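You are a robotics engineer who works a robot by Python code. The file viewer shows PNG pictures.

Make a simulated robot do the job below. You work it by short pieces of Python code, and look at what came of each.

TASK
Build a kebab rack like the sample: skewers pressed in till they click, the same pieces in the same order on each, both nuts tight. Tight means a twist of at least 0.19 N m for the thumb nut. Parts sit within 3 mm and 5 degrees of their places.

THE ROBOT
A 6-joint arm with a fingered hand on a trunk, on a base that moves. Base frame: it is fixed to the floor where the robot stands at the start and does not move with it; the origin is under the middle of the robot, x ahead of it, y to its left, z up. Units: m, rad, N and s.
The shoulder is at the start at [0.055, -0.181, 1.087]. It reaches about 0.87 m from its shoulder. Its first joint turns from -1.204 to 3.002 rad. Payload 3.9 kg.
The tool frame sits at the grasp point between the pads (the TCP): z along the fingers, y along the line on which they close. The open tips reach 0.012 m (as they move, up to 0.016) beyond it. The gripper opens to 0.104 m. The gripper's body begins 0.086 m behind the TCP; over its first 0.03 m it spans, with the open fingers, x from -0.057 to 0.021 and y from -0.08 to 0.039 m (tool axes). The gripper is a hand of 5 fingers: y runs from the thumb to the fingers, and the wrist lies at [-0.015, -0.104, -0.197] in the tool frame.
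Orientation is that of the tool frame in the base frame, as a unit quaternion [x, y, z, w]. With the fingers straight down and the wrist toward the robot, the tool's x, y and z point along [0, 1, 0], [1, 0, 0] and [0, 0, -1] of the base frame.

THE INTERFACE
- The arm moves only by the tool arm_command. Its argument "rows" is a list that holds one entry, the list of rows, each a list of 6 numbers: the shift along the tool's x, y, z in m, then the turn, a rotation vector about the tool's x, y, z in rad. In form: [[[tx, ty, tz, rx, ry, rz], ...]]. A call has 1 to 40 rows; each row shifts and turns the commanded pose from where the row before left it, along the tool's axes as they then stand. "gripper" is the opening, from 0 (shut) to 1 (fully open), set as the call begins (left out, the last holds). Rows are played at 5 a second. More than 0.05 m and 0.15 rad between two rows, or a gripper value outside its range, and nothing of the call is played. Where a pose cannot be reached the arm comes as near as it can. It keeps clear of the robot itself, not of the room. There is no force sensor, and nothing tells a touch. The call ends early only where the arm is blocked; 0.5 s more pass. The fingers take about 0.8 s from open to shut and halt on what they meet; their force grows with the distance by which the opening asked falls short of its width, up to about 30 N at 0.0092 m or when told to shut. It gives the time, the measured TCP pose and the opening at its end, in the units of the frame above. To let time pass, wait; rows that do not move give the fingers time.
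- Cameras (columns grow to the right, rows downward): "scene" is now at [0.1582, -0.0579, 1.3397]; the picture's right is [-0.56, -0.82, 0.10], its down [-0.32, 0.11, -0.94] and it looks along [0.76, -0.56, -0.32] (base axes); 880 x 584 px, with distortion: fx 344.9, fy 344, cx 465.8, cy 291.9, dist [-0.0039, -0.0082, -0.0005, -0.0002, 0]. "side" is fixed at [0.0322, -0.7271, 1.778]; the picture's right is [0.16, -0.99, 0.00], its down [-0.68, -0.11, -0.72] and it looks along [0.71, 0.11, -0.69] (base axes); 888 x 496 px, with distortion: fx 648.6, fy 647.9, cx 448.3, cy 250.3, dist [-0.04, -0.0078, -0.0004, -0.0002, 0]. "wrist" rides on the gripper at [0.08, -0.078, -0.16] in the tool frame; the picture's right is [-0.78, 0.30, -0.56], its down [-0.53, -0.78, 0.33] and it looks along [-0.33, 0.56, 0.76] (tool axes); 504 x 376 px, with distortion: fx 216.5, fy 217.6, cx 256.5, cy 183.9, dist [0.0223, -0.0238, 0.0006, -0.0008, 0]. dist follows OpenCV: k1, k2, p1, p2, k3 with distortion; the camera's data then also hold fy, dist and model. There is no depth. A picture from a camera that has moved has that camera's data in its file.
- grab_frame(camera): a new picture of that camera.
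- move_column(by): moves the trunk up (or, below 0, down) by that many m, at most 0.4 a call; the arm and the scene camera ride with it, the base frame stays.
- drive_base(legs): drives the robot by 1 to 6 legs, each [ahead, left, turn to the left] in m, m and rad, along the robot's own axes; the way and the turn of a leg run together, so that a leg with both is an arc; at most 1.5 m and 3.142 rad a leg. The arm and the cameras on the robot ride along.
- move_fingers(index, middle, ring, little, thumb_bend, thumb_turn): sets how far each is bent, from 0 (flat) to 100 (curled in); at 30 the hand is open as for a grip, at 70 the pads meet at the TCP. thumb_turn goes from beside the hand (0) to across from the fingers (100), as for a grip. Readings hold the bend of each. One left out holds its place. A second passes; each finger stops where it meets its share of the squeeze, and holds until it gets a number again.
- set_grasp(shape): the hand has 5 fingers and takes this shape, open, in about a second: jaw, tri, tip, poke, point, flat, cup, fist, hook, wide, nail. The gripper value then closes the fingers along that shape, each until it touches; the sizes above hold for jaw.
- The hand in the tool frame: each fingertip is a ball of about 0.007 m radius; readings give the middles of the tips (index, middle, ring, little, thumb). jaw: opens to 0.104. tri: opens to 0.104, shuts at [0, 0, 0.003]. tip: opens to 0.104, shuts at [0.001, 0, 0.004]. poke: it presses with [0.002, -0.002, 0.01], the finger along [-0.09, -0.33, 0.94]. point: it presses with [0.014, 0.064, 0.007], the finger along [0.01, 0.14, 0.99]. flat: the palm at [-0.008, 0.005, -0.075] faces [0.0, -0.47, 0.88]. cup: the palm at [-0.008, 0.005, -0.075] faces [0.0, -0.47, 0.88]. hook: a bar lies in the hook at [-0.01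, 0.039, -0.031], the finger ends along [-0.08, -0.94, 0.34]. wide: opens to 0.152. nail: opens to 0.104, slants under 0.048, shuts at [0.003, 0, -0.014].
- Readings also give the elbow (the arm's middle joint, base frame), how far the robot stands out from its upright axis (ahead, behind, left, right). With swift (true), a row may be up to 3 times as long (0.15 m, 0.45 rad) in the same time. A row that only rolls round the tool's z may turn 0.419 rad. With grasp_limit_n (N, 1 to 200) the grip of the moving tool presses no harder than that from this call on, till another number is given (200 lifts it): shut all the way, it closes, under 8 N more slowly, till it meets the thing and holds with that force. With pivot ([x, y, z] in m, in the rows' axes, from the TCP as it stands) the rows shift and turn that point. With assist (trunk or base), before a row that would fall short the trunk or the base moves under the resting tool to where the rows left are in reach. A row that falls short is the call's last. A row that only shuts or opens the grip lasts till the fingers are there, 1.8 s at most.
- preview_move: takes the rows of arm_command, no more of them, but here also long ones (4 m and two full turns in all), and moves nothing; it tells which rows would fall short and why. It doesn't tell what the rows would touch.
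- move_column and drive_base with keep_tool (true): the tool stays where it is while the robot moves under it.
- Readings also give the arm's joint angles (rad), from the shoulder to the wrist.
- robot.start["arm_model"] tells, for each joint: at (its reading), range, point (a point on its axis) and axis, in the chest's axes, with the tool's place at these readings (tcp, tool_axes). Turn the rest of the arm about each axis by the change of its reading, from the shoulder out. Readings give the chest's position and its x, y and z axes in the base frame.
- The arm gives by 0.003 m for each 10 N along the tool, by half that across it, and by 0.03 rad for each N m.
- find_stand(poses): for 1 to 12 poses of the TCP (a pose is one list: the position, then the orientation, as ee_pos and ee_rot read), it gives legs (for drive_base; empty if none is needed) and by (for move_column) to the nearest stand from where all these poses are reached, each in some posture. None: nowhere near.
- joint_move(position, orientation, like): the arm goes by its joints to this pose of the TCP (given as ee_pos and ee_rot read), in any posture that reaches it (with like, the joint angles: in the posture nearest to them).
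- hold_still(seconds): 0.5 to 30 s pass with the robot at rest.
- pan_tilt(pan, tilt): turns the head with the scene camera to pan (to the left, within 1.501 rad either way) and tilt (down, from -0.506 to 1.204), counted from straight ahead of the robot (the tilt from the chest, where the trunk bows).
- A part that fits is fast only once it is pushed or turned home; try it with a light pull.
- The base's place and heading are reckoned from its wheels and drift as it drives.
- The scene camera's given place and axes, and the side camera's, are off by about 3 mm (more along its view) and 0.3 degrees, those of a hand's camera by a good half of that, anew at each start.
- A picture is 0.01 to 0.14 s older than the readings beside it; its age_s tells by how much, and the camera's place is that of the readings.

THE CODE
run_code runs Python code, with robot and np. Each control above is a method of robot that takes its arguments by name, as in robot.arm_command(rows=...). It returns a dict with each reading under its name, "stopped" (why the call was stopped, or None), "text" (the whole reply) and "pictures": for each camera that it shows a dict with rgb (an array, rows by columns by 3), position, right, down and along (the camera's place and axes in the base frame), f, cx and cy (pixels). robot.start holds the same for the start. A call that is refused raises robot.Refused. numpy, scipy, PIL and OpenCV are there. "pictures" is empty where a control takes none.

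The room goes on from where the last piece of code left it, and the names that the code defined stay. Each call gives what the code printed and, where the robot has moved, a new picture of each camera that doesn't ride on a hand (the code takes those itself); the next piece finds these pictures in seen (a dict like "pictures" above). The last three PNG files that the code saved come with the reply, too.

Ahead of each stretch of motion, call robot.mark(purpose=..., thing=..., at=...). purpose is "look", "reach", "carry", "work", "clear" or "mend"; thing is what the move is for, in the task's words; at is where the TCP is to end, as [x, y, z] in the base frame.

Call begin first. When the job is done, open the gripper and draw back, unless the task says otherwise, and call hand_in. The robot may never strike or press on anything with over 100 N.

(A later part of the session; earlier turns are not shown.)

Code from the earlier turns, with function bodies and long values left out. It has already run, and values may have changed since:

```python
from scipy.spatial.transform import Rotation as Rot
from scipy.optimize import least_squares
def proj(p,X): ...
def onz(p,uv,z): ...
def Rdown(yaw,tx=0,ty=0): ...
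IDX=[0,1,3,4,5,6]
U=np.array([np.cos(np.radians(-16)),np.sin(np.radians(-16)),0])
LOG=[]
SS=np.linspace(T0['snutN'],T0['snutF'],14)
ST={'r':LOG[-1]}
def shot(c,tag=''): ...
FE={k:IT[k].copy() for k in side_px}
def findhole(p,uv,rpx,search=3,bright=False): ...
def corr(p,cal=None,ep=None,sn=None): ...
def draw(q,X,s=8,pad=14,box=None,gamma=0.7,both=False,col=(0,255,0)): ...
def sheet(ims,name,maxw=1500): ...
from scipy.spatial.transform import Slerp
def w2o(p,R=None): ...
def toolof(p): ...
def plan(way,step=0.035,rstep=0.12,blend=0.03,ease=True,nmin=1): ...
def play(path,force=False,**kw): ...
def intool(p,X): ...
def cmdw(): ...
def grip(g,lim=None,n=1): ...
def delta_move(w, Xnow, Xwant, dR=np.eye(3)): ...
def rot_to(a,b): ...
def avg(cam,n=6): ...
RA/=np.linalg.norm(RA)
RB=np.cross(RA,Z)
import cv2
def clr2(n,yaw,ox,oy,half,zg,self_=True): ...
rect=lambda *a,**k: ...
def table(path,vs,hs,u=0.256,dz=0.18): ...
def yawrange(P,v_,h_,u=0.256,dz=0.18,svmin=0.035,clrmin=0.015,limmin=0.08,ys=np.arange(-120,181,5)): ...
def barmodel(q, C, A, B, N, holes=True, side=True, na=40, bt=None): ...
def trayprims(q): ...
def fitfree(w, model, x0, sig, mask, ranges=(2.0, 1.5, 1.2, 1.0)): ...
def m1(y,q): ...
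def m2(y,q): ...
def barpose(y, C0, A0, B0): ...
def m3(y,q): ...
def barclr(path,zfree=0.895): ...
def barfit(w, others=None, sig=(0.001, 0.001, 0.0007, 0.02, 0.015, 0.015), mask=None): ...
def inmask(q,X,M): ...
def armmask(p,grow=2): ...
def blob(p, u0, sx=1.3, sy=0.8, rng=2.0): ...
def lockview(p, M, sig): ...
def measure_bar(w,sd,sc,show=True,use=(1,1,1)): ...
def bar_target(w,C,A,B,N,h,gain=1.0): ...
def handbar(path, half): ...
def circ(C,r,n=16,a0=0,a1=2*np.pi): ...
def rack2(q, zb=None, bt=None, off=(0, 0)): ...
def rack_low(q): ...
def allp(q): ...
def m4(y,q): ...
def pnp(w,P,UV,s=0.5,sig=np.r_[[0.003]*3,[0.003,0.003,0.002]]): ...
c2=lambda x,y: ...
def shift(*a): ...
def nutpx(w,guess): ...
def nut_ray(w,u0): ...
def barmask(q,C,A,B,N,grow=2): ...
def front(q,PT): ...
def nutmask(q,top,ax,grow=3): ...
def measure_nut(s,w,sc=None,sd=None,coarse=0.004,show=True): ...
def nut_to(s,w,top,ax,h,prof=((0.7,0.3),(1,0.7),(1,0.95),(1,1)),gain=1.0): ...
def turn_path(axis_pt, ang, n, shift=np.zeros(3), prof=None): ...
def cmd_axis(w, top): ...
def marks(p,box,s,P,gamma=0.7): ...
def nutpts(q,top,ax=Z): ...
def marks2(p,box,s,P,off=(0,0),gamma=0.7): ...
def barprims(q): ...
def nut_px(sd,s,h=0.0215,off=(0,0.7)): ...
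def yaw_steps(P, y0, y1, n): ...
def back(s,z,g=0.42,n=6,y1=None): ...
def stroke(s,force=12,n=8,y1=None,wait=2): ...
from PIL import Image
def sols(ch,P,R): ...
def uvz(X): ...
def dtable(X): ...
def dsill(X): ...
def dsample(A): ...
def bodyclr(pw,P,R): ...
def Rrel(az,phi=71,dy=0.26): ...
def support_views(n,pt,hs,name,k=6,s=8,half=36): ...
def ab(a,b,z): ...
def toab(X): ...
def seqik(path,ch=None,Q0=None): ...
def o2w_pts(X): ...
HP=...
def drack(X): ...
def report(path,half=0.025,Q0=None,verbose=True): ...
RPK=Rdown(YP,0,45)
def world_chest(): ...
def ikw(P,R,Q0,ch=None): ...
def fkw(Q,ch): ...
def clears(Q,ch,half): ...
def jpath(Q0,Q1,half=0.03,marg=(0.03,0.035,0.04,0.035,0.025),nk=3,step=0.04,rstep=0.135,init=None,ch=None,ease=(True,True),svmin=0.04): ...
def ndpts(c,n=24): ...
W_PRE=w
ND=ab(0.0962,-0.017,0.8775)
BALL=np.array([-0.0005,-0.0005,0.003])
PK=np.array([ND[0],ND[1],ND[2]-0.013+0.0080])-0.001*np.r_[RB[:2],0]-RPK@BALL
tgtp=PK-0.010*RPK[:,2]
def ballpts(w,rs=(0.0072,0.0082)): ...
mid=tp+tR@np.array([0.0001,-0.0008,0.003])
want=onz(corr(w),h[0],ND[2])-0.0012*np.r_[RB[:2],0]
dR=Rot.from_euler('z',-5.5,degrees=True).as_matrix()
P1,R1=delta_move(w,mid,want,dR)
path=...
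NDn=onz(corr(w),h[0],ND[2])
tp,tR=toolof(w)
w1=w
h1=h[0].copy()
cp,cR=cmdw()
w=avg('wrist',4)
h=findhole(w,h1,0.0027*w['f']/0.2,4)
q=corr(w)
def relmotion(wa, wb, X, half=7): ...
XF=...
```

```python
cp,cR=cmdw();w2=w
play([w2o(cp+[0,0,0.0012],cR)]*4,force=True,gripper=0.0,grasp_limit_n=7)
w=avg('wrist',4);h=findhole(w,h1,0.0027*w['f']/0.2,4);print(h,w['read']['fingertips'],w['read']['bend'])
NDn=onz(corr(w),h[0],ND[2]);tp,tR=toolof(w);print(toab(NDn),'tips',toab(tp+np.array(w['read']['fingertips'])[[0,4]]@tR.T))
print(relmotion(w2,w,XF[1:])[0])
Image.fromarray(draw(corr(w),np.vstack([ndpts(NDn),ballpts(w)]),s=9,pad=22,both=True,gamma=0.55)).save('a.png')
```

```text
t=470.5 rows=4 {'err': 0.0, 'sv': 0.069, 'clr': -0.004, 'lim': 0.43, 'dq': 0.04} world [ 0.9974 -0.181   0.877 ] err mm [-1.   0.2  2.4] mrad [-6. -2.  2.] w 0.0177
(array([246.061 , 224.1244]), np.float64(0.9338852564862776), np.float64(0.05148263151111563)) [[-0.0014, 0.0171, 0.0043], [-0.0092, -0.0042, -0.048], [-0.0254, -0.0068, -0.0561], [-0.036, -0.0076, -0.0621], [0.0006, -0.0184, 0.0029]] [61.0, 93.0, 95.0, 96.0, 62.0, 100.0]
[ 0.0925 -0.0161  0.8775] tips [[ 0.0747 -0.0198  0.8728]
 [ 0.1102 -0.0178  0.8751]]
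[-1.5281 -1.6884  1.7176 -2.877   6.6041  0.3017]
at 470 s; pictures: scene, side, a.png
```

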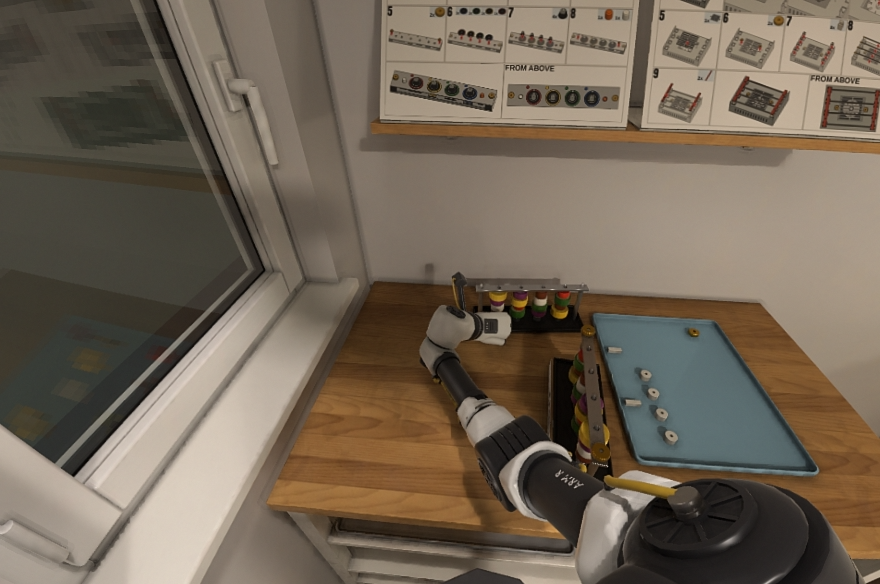

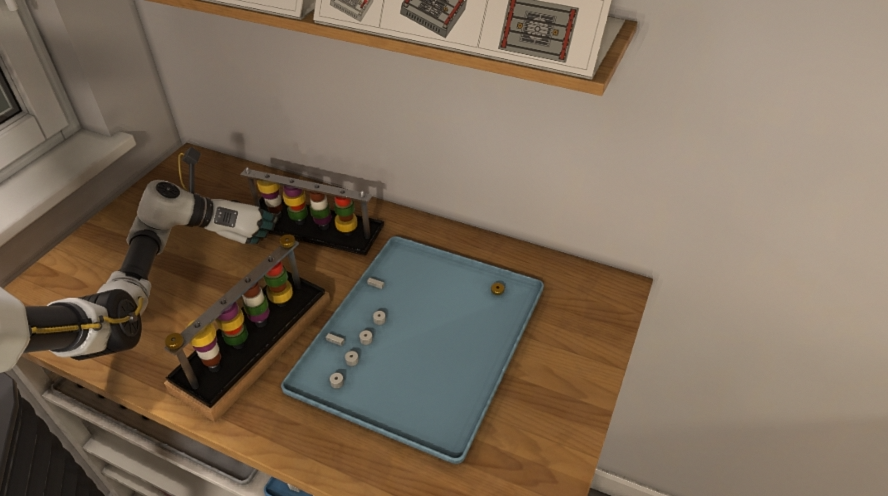

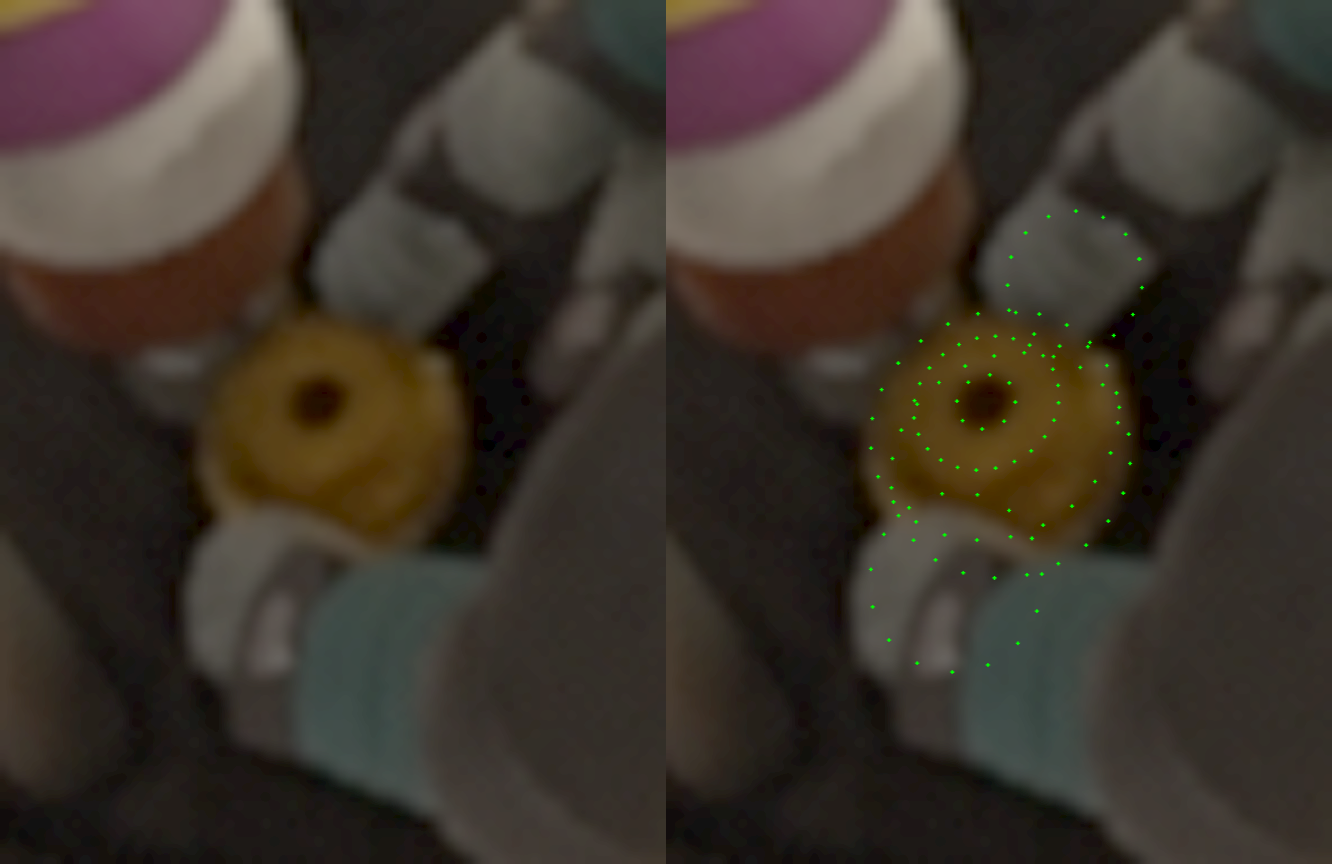

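```python
cp,cR=cmdw();w3=w;h3=h[0].copy();NDT=intool(w,NDn);UPT=toolof(w)[1][2].copy();print(NDT,UPT)
B3=np.r_[RB[:2],0];A3=np.r_[RA[:2],0]
path=[w2o(cp+[0,0,z]-b*B3,cR) for z,b in((0.003,0.0005),(0.008,0.004),(0.015,0.011),(0.022,0.019),(0.026,0.024))]
play(path,force=True)
w=avg('wrist',4);h=findhole(w,h3,0.0027*w['f']/0.2,5);print(h,None if h is None else h[0]-h3,w['read']['fingertips'])
def heldpts(w,top,ax,flip=True):
    tp,tR=toolof(w);ax=np.array(ax)/np.linalg.norm(ax);P=ndpts(np.zeros(3))@rot_to(np.array([0,0,1.]),ax).T+top;return tp+P@tR.T
Image.fromarray(draw(corr(w),np.vstack([heldpts(w,NDT,UPT),ballpts(w)]),s=9,pad=22,both=True,gamma=0.55)).save('a.png')
```

```text
[ 0.004  -0.0009  0.0031] [ 0.711   0.0042 -0.7032]
t=472.7 rows=5 {'err': 0.0, 'sv': 0.071, 'clr': -0.001, 'lim': 0.44, 'dq': 0.07} world [ 0.9739 -0.1745  0.8985] err mm [-0.8  2.9 -2.1] mrad [-4. -0.  4.] w 0.0
None None [[0.0016, 0.003, 0.0043], [-0.0088, -0.0028, -0.051], [-0.0244, -0.0061, -0.0582], [-0.0356, -0.0079, -0.0645], [-0.0007, -0.0063, 0.0035]]
at 473 s; pictures: scene, side, a.png
```

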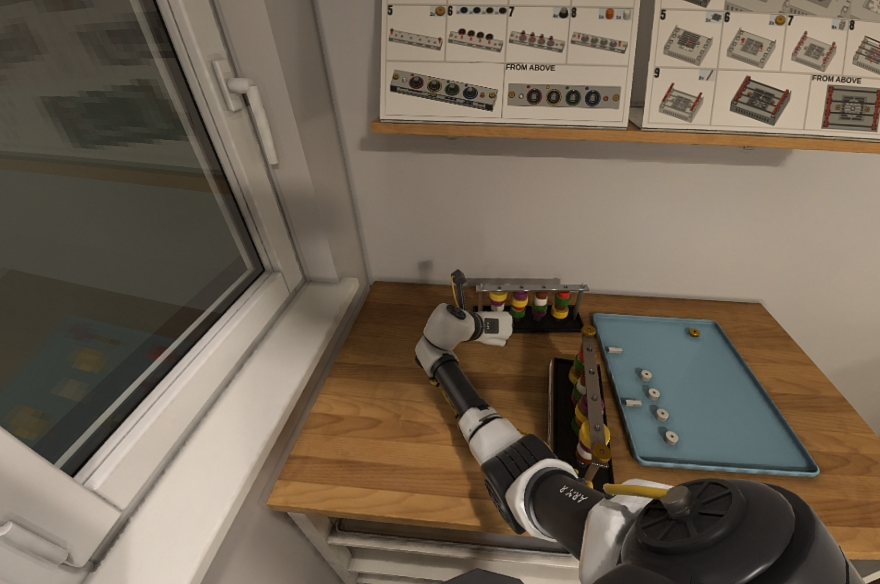

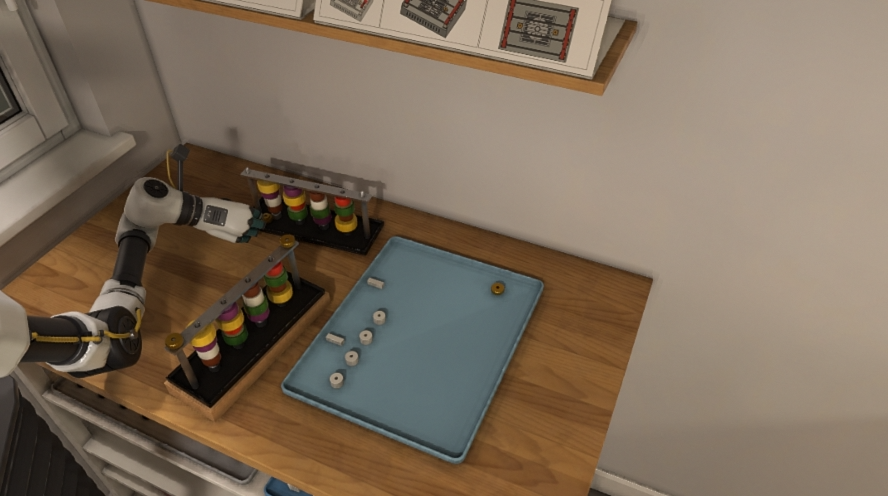

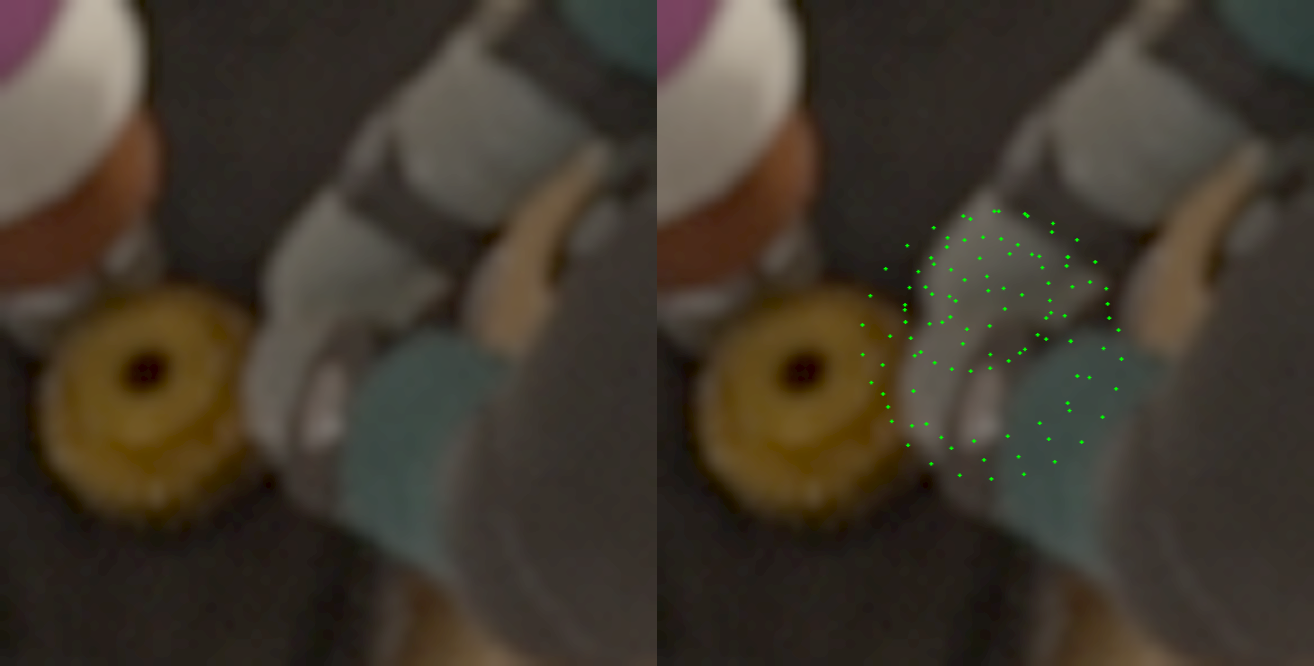

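```python
def vview(p,X,half=0.03,n=600,gamma=0.6):
    q=corr(p);v=np.array(X)-q['position'];d=np.linalg.norm(v);v/=d;e1=np.cross(v,[0,0,1.]);e1/=np.linalg.norm(e1);e2=np.cross(v,e1)
    g=np.linspace(-half,half,n);P=np.array(X)+g[None,:,None]*e1+g[:,None,None]*e2;uv=proj(q,P.reshape(-1,3)).reshape(n,n,2).astype(np.float32)
    im=cv2.remap(p['rgb'],uv[...,0],uv[...,1],cv2.INTER_CUBIC);im=((im/255.)**gamma*255).astype(np.uint8).copy()
    def mp(Y):
        r=np.atleast_2d(Y)-q['position'];r=r*d/(r@v)[:,None]-d*v;return np.c_[(r@e1+half),(r@e2+half)]/(2*half)*(n-1)
    return im,mp,d,np.degrees(np.arcsin(-v[2]))
def vdraw(p,X,P,half=0.03,n=600,gamma=0.6,both=False):
    im,mp,d,el=vview(p,X,half,n,gamma);raw=im.copy()
    for u in mp(P): cv2.circle(im,(int(u[0]*16),int(u[1]*16)),22,(0,255,0),-1,cv2.LINE_AA,4)
    cv2.putText(im,f"{p['i']} d {d:.3f} el {el:.0f}",(5,18),0,0.6,(255,255,0),1);return np.hstack([raw,im]) if both else im
print(SS)
Xs=onz(corr(W_PRE),(1412/3,16/3),1.018);print(uvz(Xs))
ims=[]
for p in (W_PRE,w):
    im,mp,d,el=vview(p,SS[np.argmax(SS@U)]-[0,0,0.01],0.03,600);print(d,el);ims.append(im)
h=findhole(w,(227,225),0.0027*w['f']/0.22,6);print(h);ND2=onz(corr(w),h[0],ND[2]);print(toab(ND2))
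for p,X_ in ((W_PRE,ND),(w,ND2),(w2,onz(corr(w2),h1+[0.1,0.06],ND[2])),(w3,NDn)): ims.append(vdraw(p,X_-[0,0,0.006],ndpts(X_),0.03,600))
sheet(ims,'a.png',1900)
```

```text
[[ 0.5611 -0.2272  1.0176]
 [ 0.5793 -0.2346  1.007 ]
 [ 0.5975 -0.242   1.007 ]
 [ 0.6157 -0.2494  1.007 ]
 [ 0.6339 -0.2568  1.007 ]
 [ 0.652  -0.2642  1.007 ]
 [ 0.6702 -0.2716  1.007 ]
 [ 0.6884 -0.279   1.007 ]
 [ 0.7066 -0.2864  1.007 ]
 [ 0.7248 -0.2938  1.007 ]
 [ 0.743  -0.3012  1.007 ]
 [ 0.7612 -0.3086  1.007 ]
 [ 0.7794 -0.316   1.007 ]
 [ 0.7976 -0.3234  1.0177]]
[ 0.8558 -0.086   1.018 ]
0.2706215006867525 15.642044898645644
0.2807131163768178 13.213106515065551
(array([226.8092, 231.6978]), np.float64(0.9546322813633628), np.float64(0.043654275081187785))
[ 0.0974 -0.0141  0.8775]
at 473 s; pictures: a.png
```

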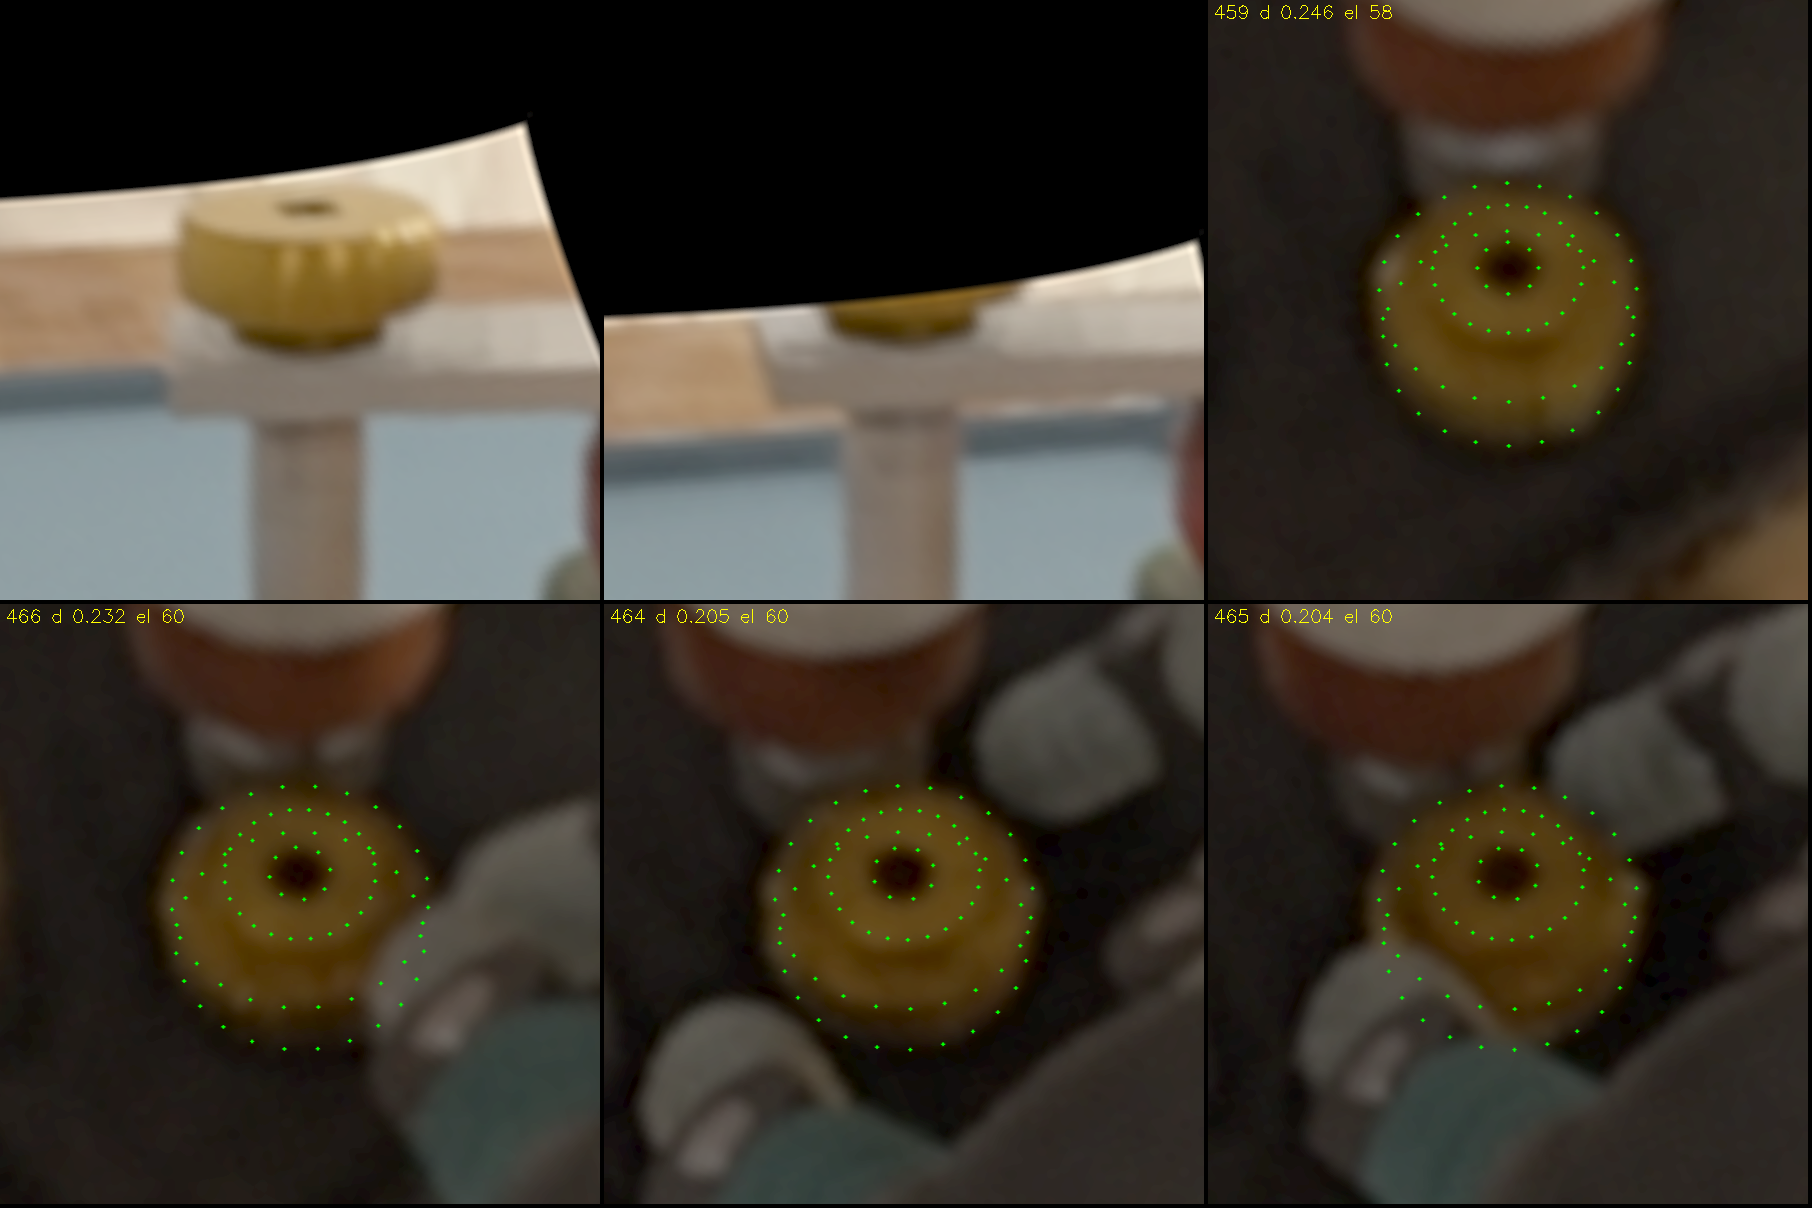

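```python
cp,cR=cmdw();tp,tR=toolof(w)
Rw_=Rdown(-103.0,0,42.5);dR=Rw_@tR.T
mid=tp+tR@np.array([0.0008,-0.0008,0.0036]);want=ND2-0.0008*B3;want[2]=0.8765
P1,R1=delta_move(w,mid,want,dR);print(P1,cp)
path=[w2o(cp+(P1-cp)*np.array([s,s,sz]),Slerp([0,1],Rot.from_matrix([cR,R1]))(s).as_matrix()) for s,sz in((0.1,0.03),(0.4,0.22),(0.72,0.5),(0.93,0.8),(1,1))]
_=report(path,0.024)
robot.mark(purpose='mend',thing='thumb nut that fell upside down on the rack base',at=[round(float(a),4) for a in w2o(P1)])
play(path,force=True,gripper=0.32)
w=avg('wrist',4);w4=w
h=findhole(w,proj(corr(w),ND2)[0],0.0027*w['f']/0.2,4);NDn=onz(corr(w),h[0],ND[2]);print(h,toab(NDn),w['read']['fingertips'])
tp,tR=toolof(w);print('tips',toab(tp+np.array(w['read']['fingertips'])[[0,4]]@tR.T))
Image.fromarray(vdraw(w,NDn-[0,0,0.006],np.vstack([ndpts(NDn),ballpts(w)]),0.04,800,both=True)).save('a.png')
```

```text
[ 1.0007 -0.1806  0.8795] [ 0.9747 -0.1773  0.9006]
[0.988 0.099 0.9  ] [ 0.53  0.18  1.05 -0.8  -1.39  2.47] [  0.    84.67   0.53   0.04  77.26  52.28 182.76  28.35  16.61]
[0.996 0.1   0.896] [ 0.57  0.19  0.98 -0.79 -1.37  2.48] [  0.    80.56   0.52   0.07  76.81  55.06 180.78  24.35  10.62]
[1.004 0.101 0.89 ] [ 0.61  0.19  0.89 -0.79 -1.35  2.5 ] [  0.    74.87   0.5    0.08  72.83  59.37 178.87  18.45   3.23]
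[1.01  0.102 0.884] [ 0.64  0.19  0.83 -0.79 -1.33  2.53] [  0.    69.77   0.48   0.07  67.64  63.44 177.87  12.12   0.73]
[1.012 0.102 0.879] [ 0.66  0.19  0.79 -0.8  -1.32  2.54] [  0.    67.25   0.46   0.03  63.71  65.27 177.74   7.9    0.83]
n 5 err 0.0 sv 67.0 lim 0.46 dq 0.08 arm-table/sample/sill/hand-table/rack [ 63.7  52.3 177.7   7.9   0.7]
t=474.1 rows=5 {'err': 0.0, 'sv': 0.067, 'clr': 0.003, 'lim': 0.46, 'dq': 0.08} world [ 0.9995 -0.1786  0.879 ] err mm [-1.2  2.  -0.5] mrad [-4. -1. -3.] w 0.0333
(array([248.9547, 225.9302]), np.float64(1.0017664545867537), np.float64(0.037765754783402834)) [ 0.0976 -0.0151  0.8775] [[0.0003, 0.0232, 0.0042], [-0.0078, -0.0038, -0.0474], [-0.025, -0.0072, -0.0557], [-0.0375, -0.0075, -0.0619], [-0.0002, -0.0237, 0.0031]]
tips [[ 0.073  -0.016   0.875 ]
 [ 0.1198 -0.0138  0.8756]]
at 474 s; pictures: scene, side, a.png
```

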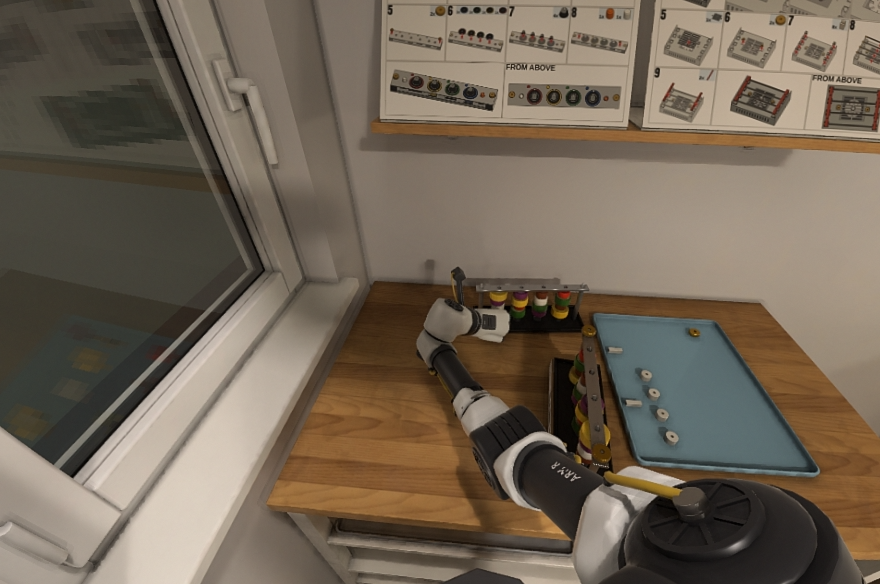

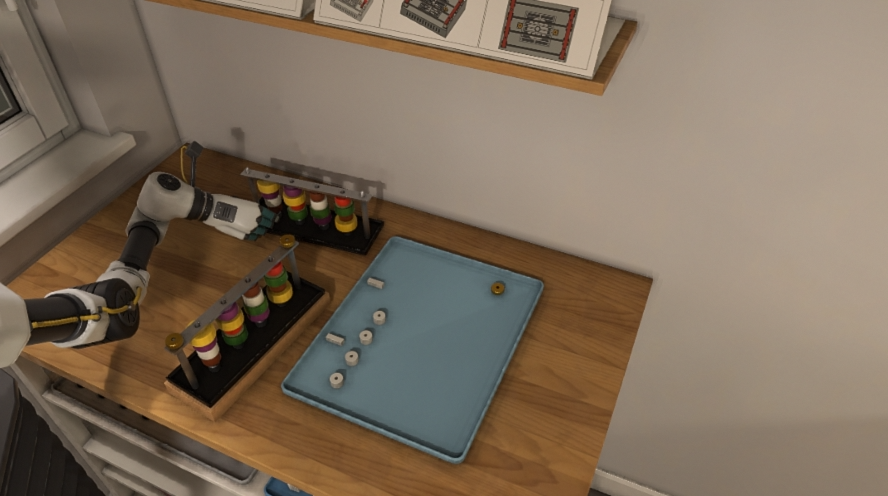

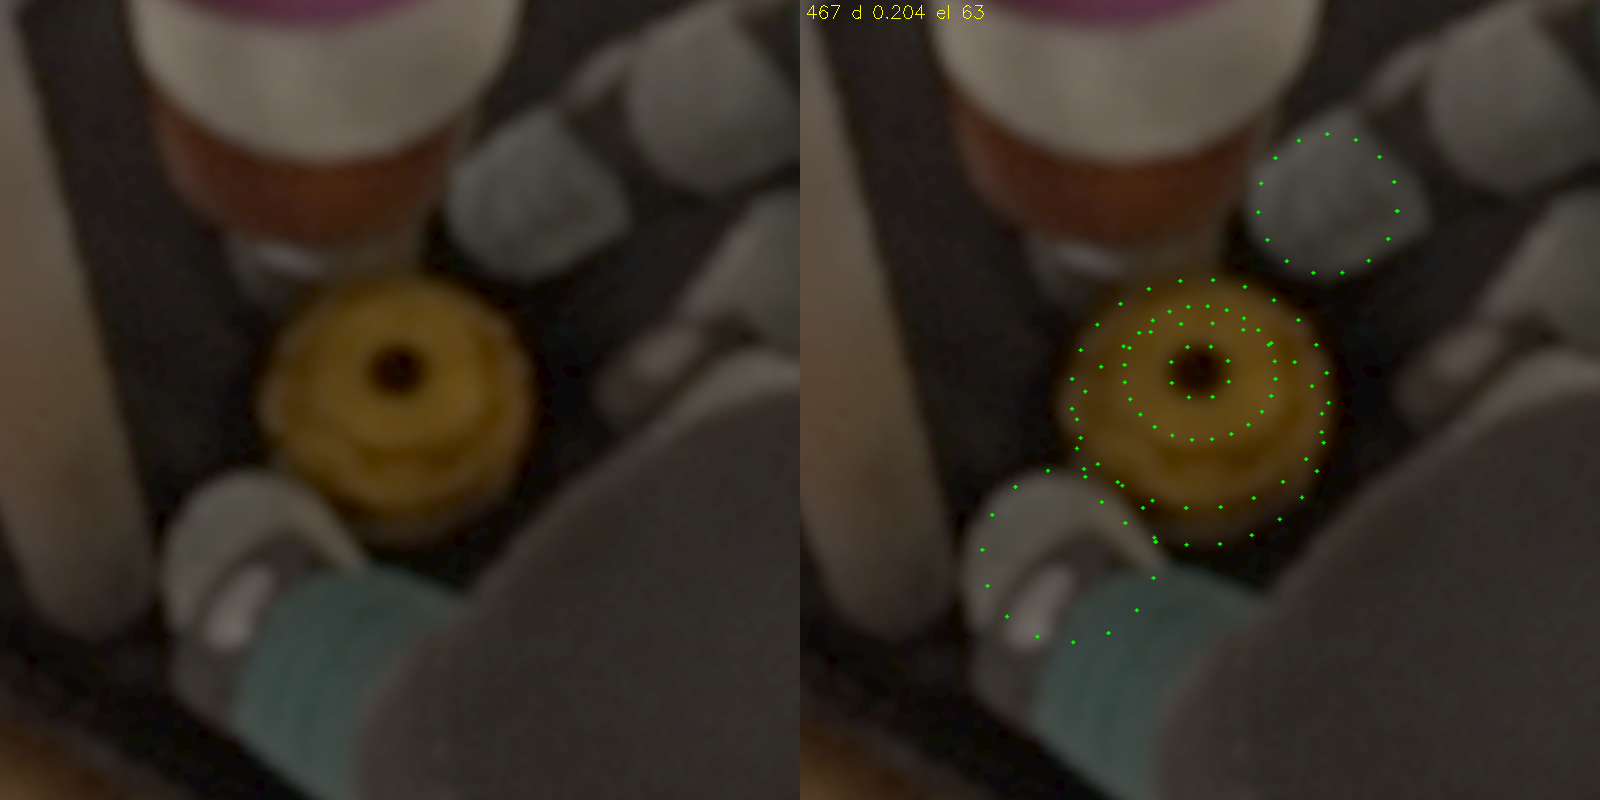

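```python
cp,cR=cmdw()
play([w2o(cp+[0,0,-0.0025]-0.0004*B3,cR),w2o(cp+[0,0,-0.0048]-0.0006*B3,cR)],force=True)
w5=avg('wrist',5)
play([w2o(cp+[0,0,-0.0078]-0.0006*B3,cR)],force=True)
w6=w=avg('wrist',5)
XF=np.array([NDn]+[ab(a,0,0.9765) for a in(0.084,0.028,-0.028,-0.084)]+[ab(0.128,0,0.978),ab(0.139,-0.011,0.976),ab(0.139,0.011,0.976),ab(0.141,0.043,0.869),ab(-0.141,-0.045,0.869),FE['nutB']]+[FE[f'cup{k}'] for k in (1,2)])
print([k for k in FE]);uv=proj(corr(w4),XF);ok=(uv[:,0]>9)&(uv[:,0]<495)&(uv[:,1]>9)&(uv[:,1]<367);XF=XF[ok]
for a_,b_ in((w4,w5),(w5,w6)):
    x,d,f_=relmotion(a_,b_,XF);print(x.round(2),f_)
h=findhole(w,proj(corr(w),NDn)[0],0.0027*w['f']/0.2,4);NDn=onz(corr(w),h[0],ND[2]);print(h,toab(NDn),w['read']['fingertips'])
tp,tR=toolof(w);print('tips',toab(tp+np.array(w['read']['fingertips'])[[0,4]]@tR.T))
Image.fromarray(vdraw(w,NDn-[0,0,0.006],np.vstack([ndpts(NDn),ballpts(w)]),0.04,800,both=True)).save('a.png')
```

```text
t=474.7 rows=2 {'err': 0.0, 'sv': 0.066, 'clr': -0.002, 'lim': 0.45, 'dq': 0.02} world [ 0.9993 -0.1779  0.8765] err mm [-0.8  2.6  1.8] mrad [-1. -5. -1.] w 0.0336
t=475.4 rows=1 {'err': 0.0, 'sv': 0.065, 'clr': -0.005, 'lim': 0.44, 'dq': 0.04} world [ 0.9992 -0.1777  0.8767] err mm [-0.9  2.8  5. ] mrad [ -1. -10.   3.] w 0.0315
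['nutB', 'sock1', 'sock2', 'sock3', 'sock4', 'cup4', 'cup1', 'cup2', 'cup3']
[-0.86  0.3  -1.2  -0.37 -3.16 -0.04] [-0.9  0.8  0.2  1.7  0.4 -1.5 -2.3 -0.6 -0.8  0.1  0.6  0.8  0.4 -5.3 -2.2  0.6  1.6 -3.   2.3 -5.2 -4.4  1.7  0.9  1.2]
[-0.14  0.23  0.18  1.39 -6.14  4.33] [-0.1 -0.7 -0.1 -1.3 -0.9 -0.1  0.5  1.5 -0.9 -0.8  0.5  3.3  1.8  4.  -0.6 -2.  -6.9 -3.4  4.1  3.8 -2.2  1.1  0.9 -0.9]
(array([247.7782, 224.8753]), np.float64(1.0050359316422053), np.float64(0.040203160925140834)) [ 0.0979 -0.016   0.8775] [[0.0004, 0.0237, 0.0039], [-0.0078, -0.0038, -0.0474], [-0.025, -0.0072, -0.0557], [-0.0375, -0.0075, -0.0619], [0.001, -0.024, 0.0029]]
tips [[ 0.0727 -0.0177  0.8735]
 [ 0.1203 -0.0148  0.8748]]
at 475 s; pictures: scene, side, a.png
```

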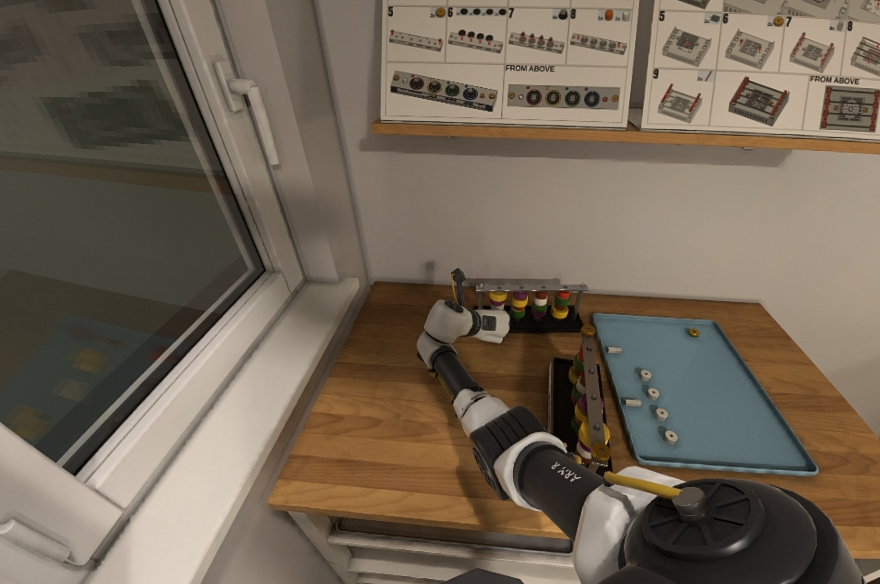

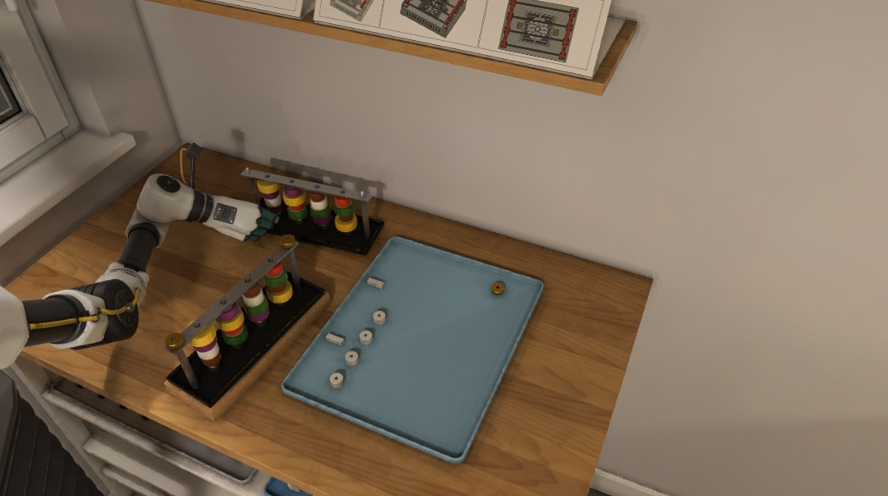

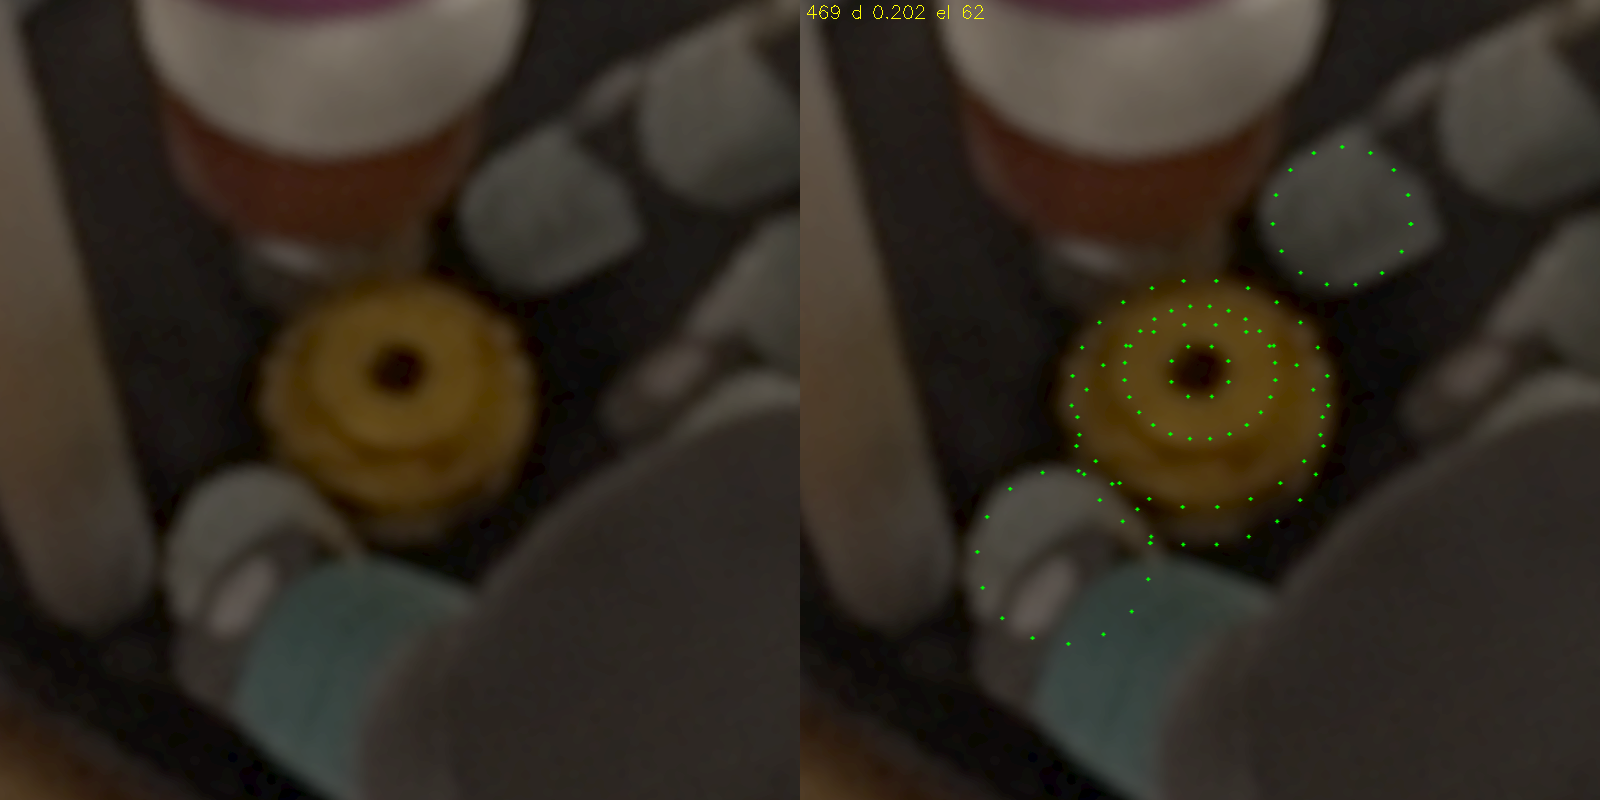

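```python
cp,cR=cmdw();h6=h[0].copy()
r=grip(0.0,6,n=4)
if r['gripper_width']>0.027: r=grip(0.0,9,n=2)
w7=shot('wrist')
if 0.016<r['gripper_width']<0.028:
    path=[w2o(cp+[0,0,z]-b*B3,cR) for z,b in((0.004,0.0),(0.008,0.0),(0.012,0.0008),(0.016,0.003),(0.018,0.005))]
    play(path,force=True)
w=avg('wrist',3)
h7=findhole(w7,h6,0.0027*w['f']/0.2,4);h=findhole(w,h6,0.0027*w['f']/0.2,6);print(h6,h7,h,w['read']['fingertips'])
NDT=intool(w7,onz(corr(w7),h7[0],0.879));UPT=toolof(w7)[1][2].copy();print(NDT,UPT)
sheet([vdraw(p,toolof(p)[0]+toolof(p)[1]@np.array([0,0,0.004]),np.vstack([heldpts(p,NDT,UPT),ballpts(p)]),0.04,640,both=True) for p in (w7,w)],'a.png',1900)
```

```text
t 476.7 w 0.0229 [59.0, 94.0, 96.0, 97.0, 61.0, 100.0] [[0.001, 0.0201, 0.0046], [-0.0083, -0.0029, -0.0495], [-0.0249, -0.0076, -0.0572], [-0.0364, -0.008, -0.0629], [0.0005, -0.0173, 0.0019]]
t=478.2 rows=5 {'err': 0.0, 'sv': 0.065, 'clr': -0.001, 'lim': 0.45, 'dq': 0.03} world [ 0.9943 -0.1781  0.8883] err mm [-0.9  1.6 -1.4] mrad [-1.  1.  1.] w 0.0156
[247.7782 224.8753] (array([249.7864, 223.115 ]), np.float64(1.0184818553133033), np.float64(0.04351623434344446)) (array([247.0662, 227.212 ]), np.float64(0.7440595894665202), np.float64(0.15514359339863038)) [[0.0012, 0.0123, 0.0042], [-0.0078, -0.0035, -0.0536], [-0.0251, -0.0062, -0.0607], [-0.0366, -0.0068, -0.0674], [0.001, -0.0131, 0.0027]]
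[ 0.0027  0.0001 -0.0007] [ 0.6839  0.007  -0.7295]
at 478 s; pictures: scene, side, a.png
```

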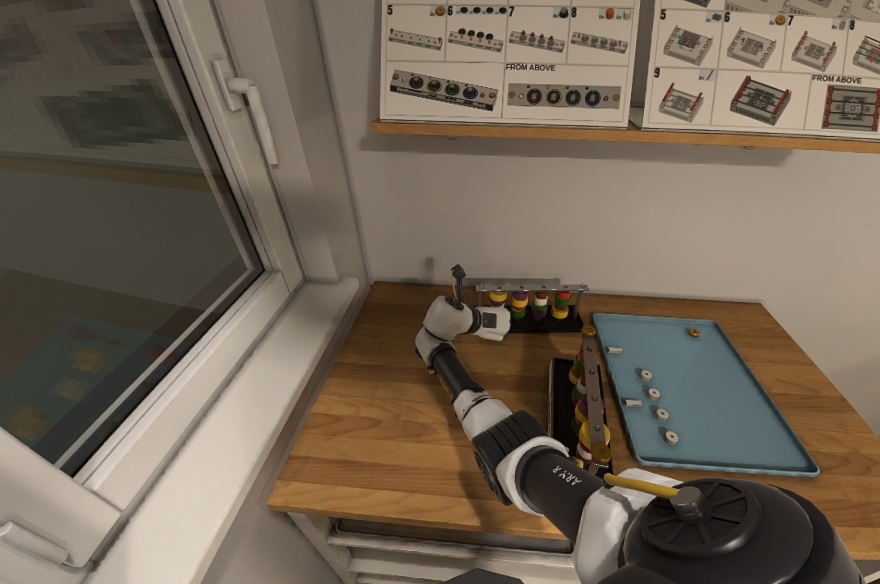

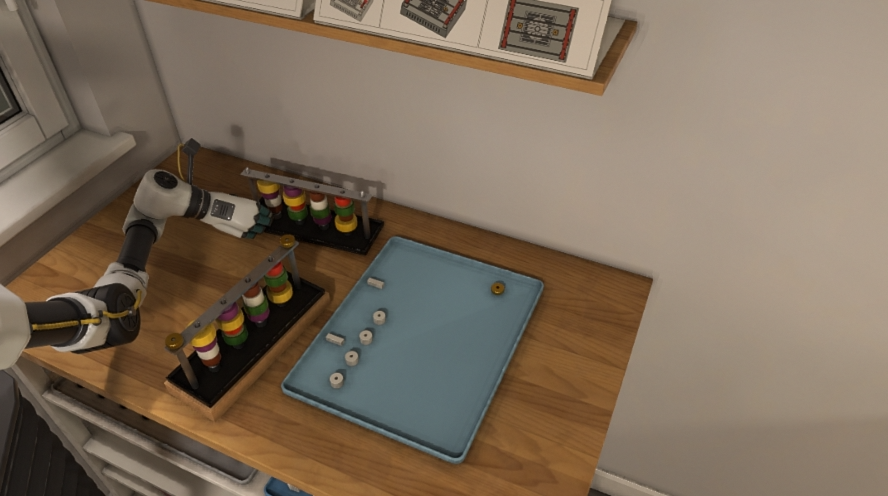

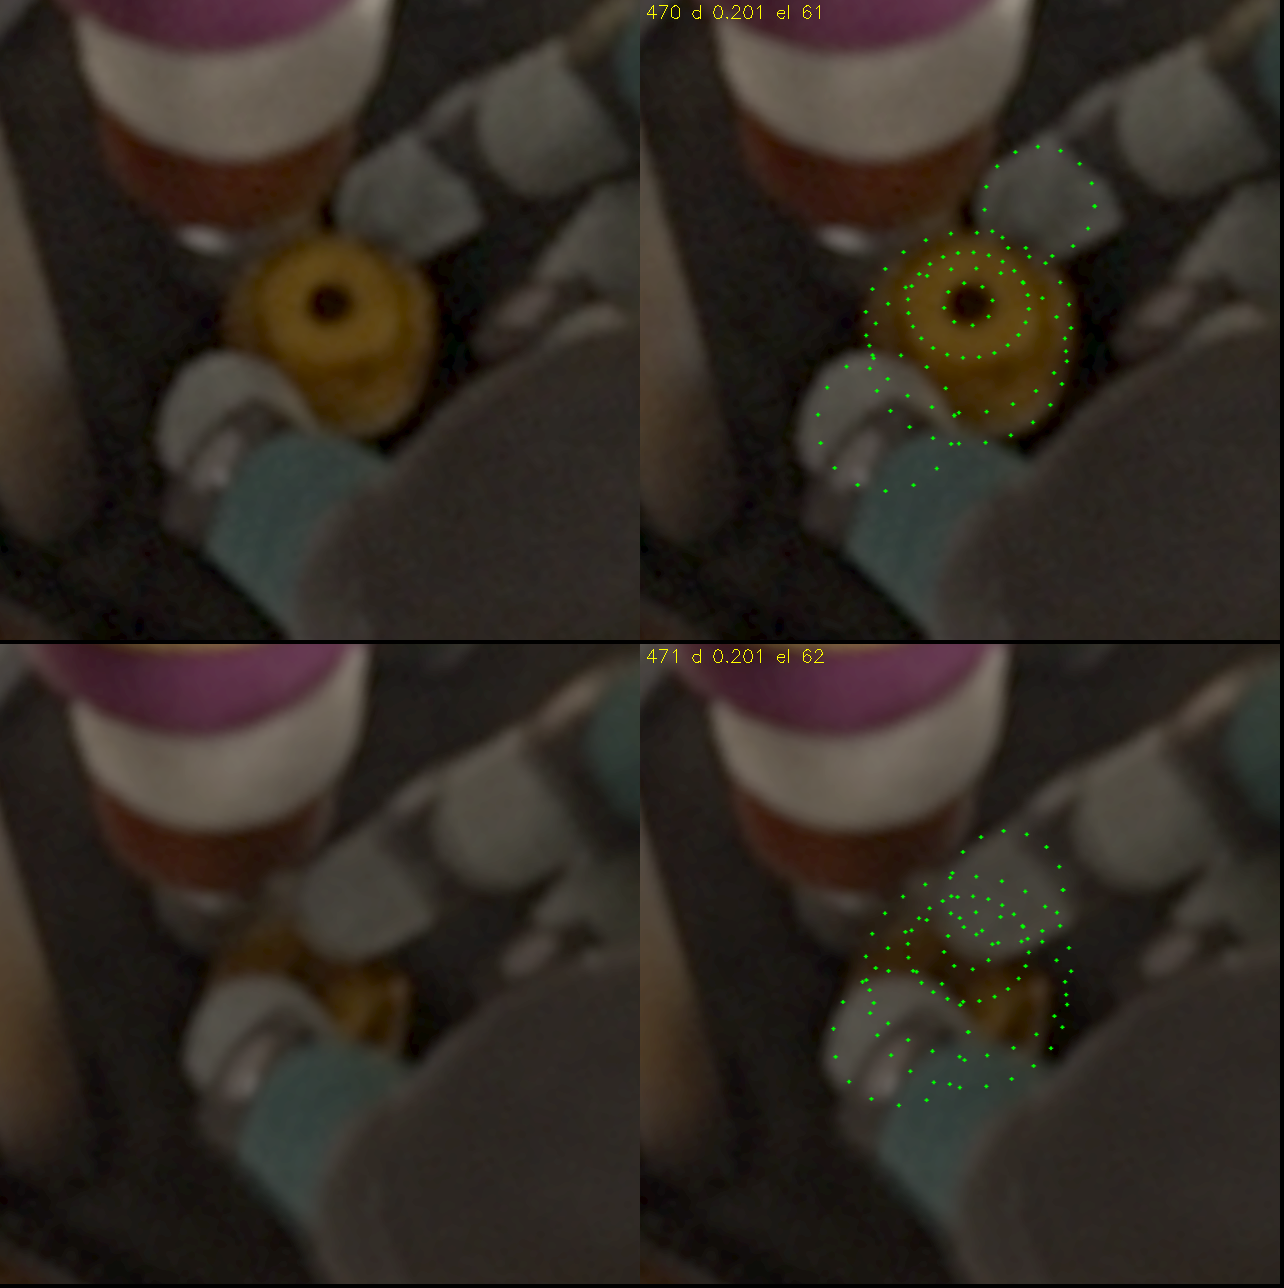

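```python
print({r_.get('shape') for r_ in LOG})
w=avg('wrist',3);print(w['read']['fingertips'],ST['r']['gripper_width'])
Image.fromarray(vdraw(w,ND2-[0,0,0.006],np.vstack([ndpts(ND2),ballpts(w)]),0.04,800,both=True)).save('a.png')
cp,cR=cmdw()
for th in (24,28,32,36):
    R_=Rdown(-103,0,th);P_=ab(0.097,-0.015,0.8735)-R_@np.array([0.002,0,-0.006])
    q=ikw(P_,R_,np.array(ST['r']['joint angles'])[IDX]);_,_,sv,C=clears(q[None],world_chest(),0.024)
    X=P_+HP[:,:3]@R_.T;print(th,q.round(2),sv.round(3),(C*1e3).round(1),((drack(X)-HP[:,3])*1e3).round(0))
```

```text
{'nail', 'tri', 'jaw', 'tip'}
[[0.0012, 0.0123, 0.0042], [-0.0078, -0.0035, -0.0536], [-0.0251, -0.0062, -0.0607], [-0.0366, -0.0068, -0.0674], [0.001, -0.0131, 0.0027]] 0.0156
24 [ 0.92  0.21  0.42 -0.64 -1.37  2.34] [0.032] [[ 95.4 115.1 132.3  -4.8  -1.6]] [48. 32. 16. 46. 34. 56. 64.  9.  8. 20.  9. 19. 26. 69. 51.]
28 [ 0.85  0.2   0.53 -0.67 -1.37  2.38] [0.043] [[ 87.4  99.2 145.   -4.7  -2. ]] [49. 33. 17. 49. 35. 60. 69. 10. 12. 26.  9. 21. 30. 71. 55.]
32 [ 0.79  0.2   0.6  -0.7  -1.35  2.42] [0.05] [[ 78.5  87.9 157.7  -4.5  -2.4]] [50. 34. 18. 50. 36. 63. 74. 11. 15. 31. 10. 23. 34. 74. 59.]
36 [ 0.74  0.19  0.66 -0.74 -1.32  2.48] [0.056] [[ 68.6  79.4 170.3  -4.3  -2.7]] [51. 35. 19. 51. 37. 65. 79. 13. 19. 36. 11. 26. 38. 77. 65.]
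at 478 s; pictures: a.png
```

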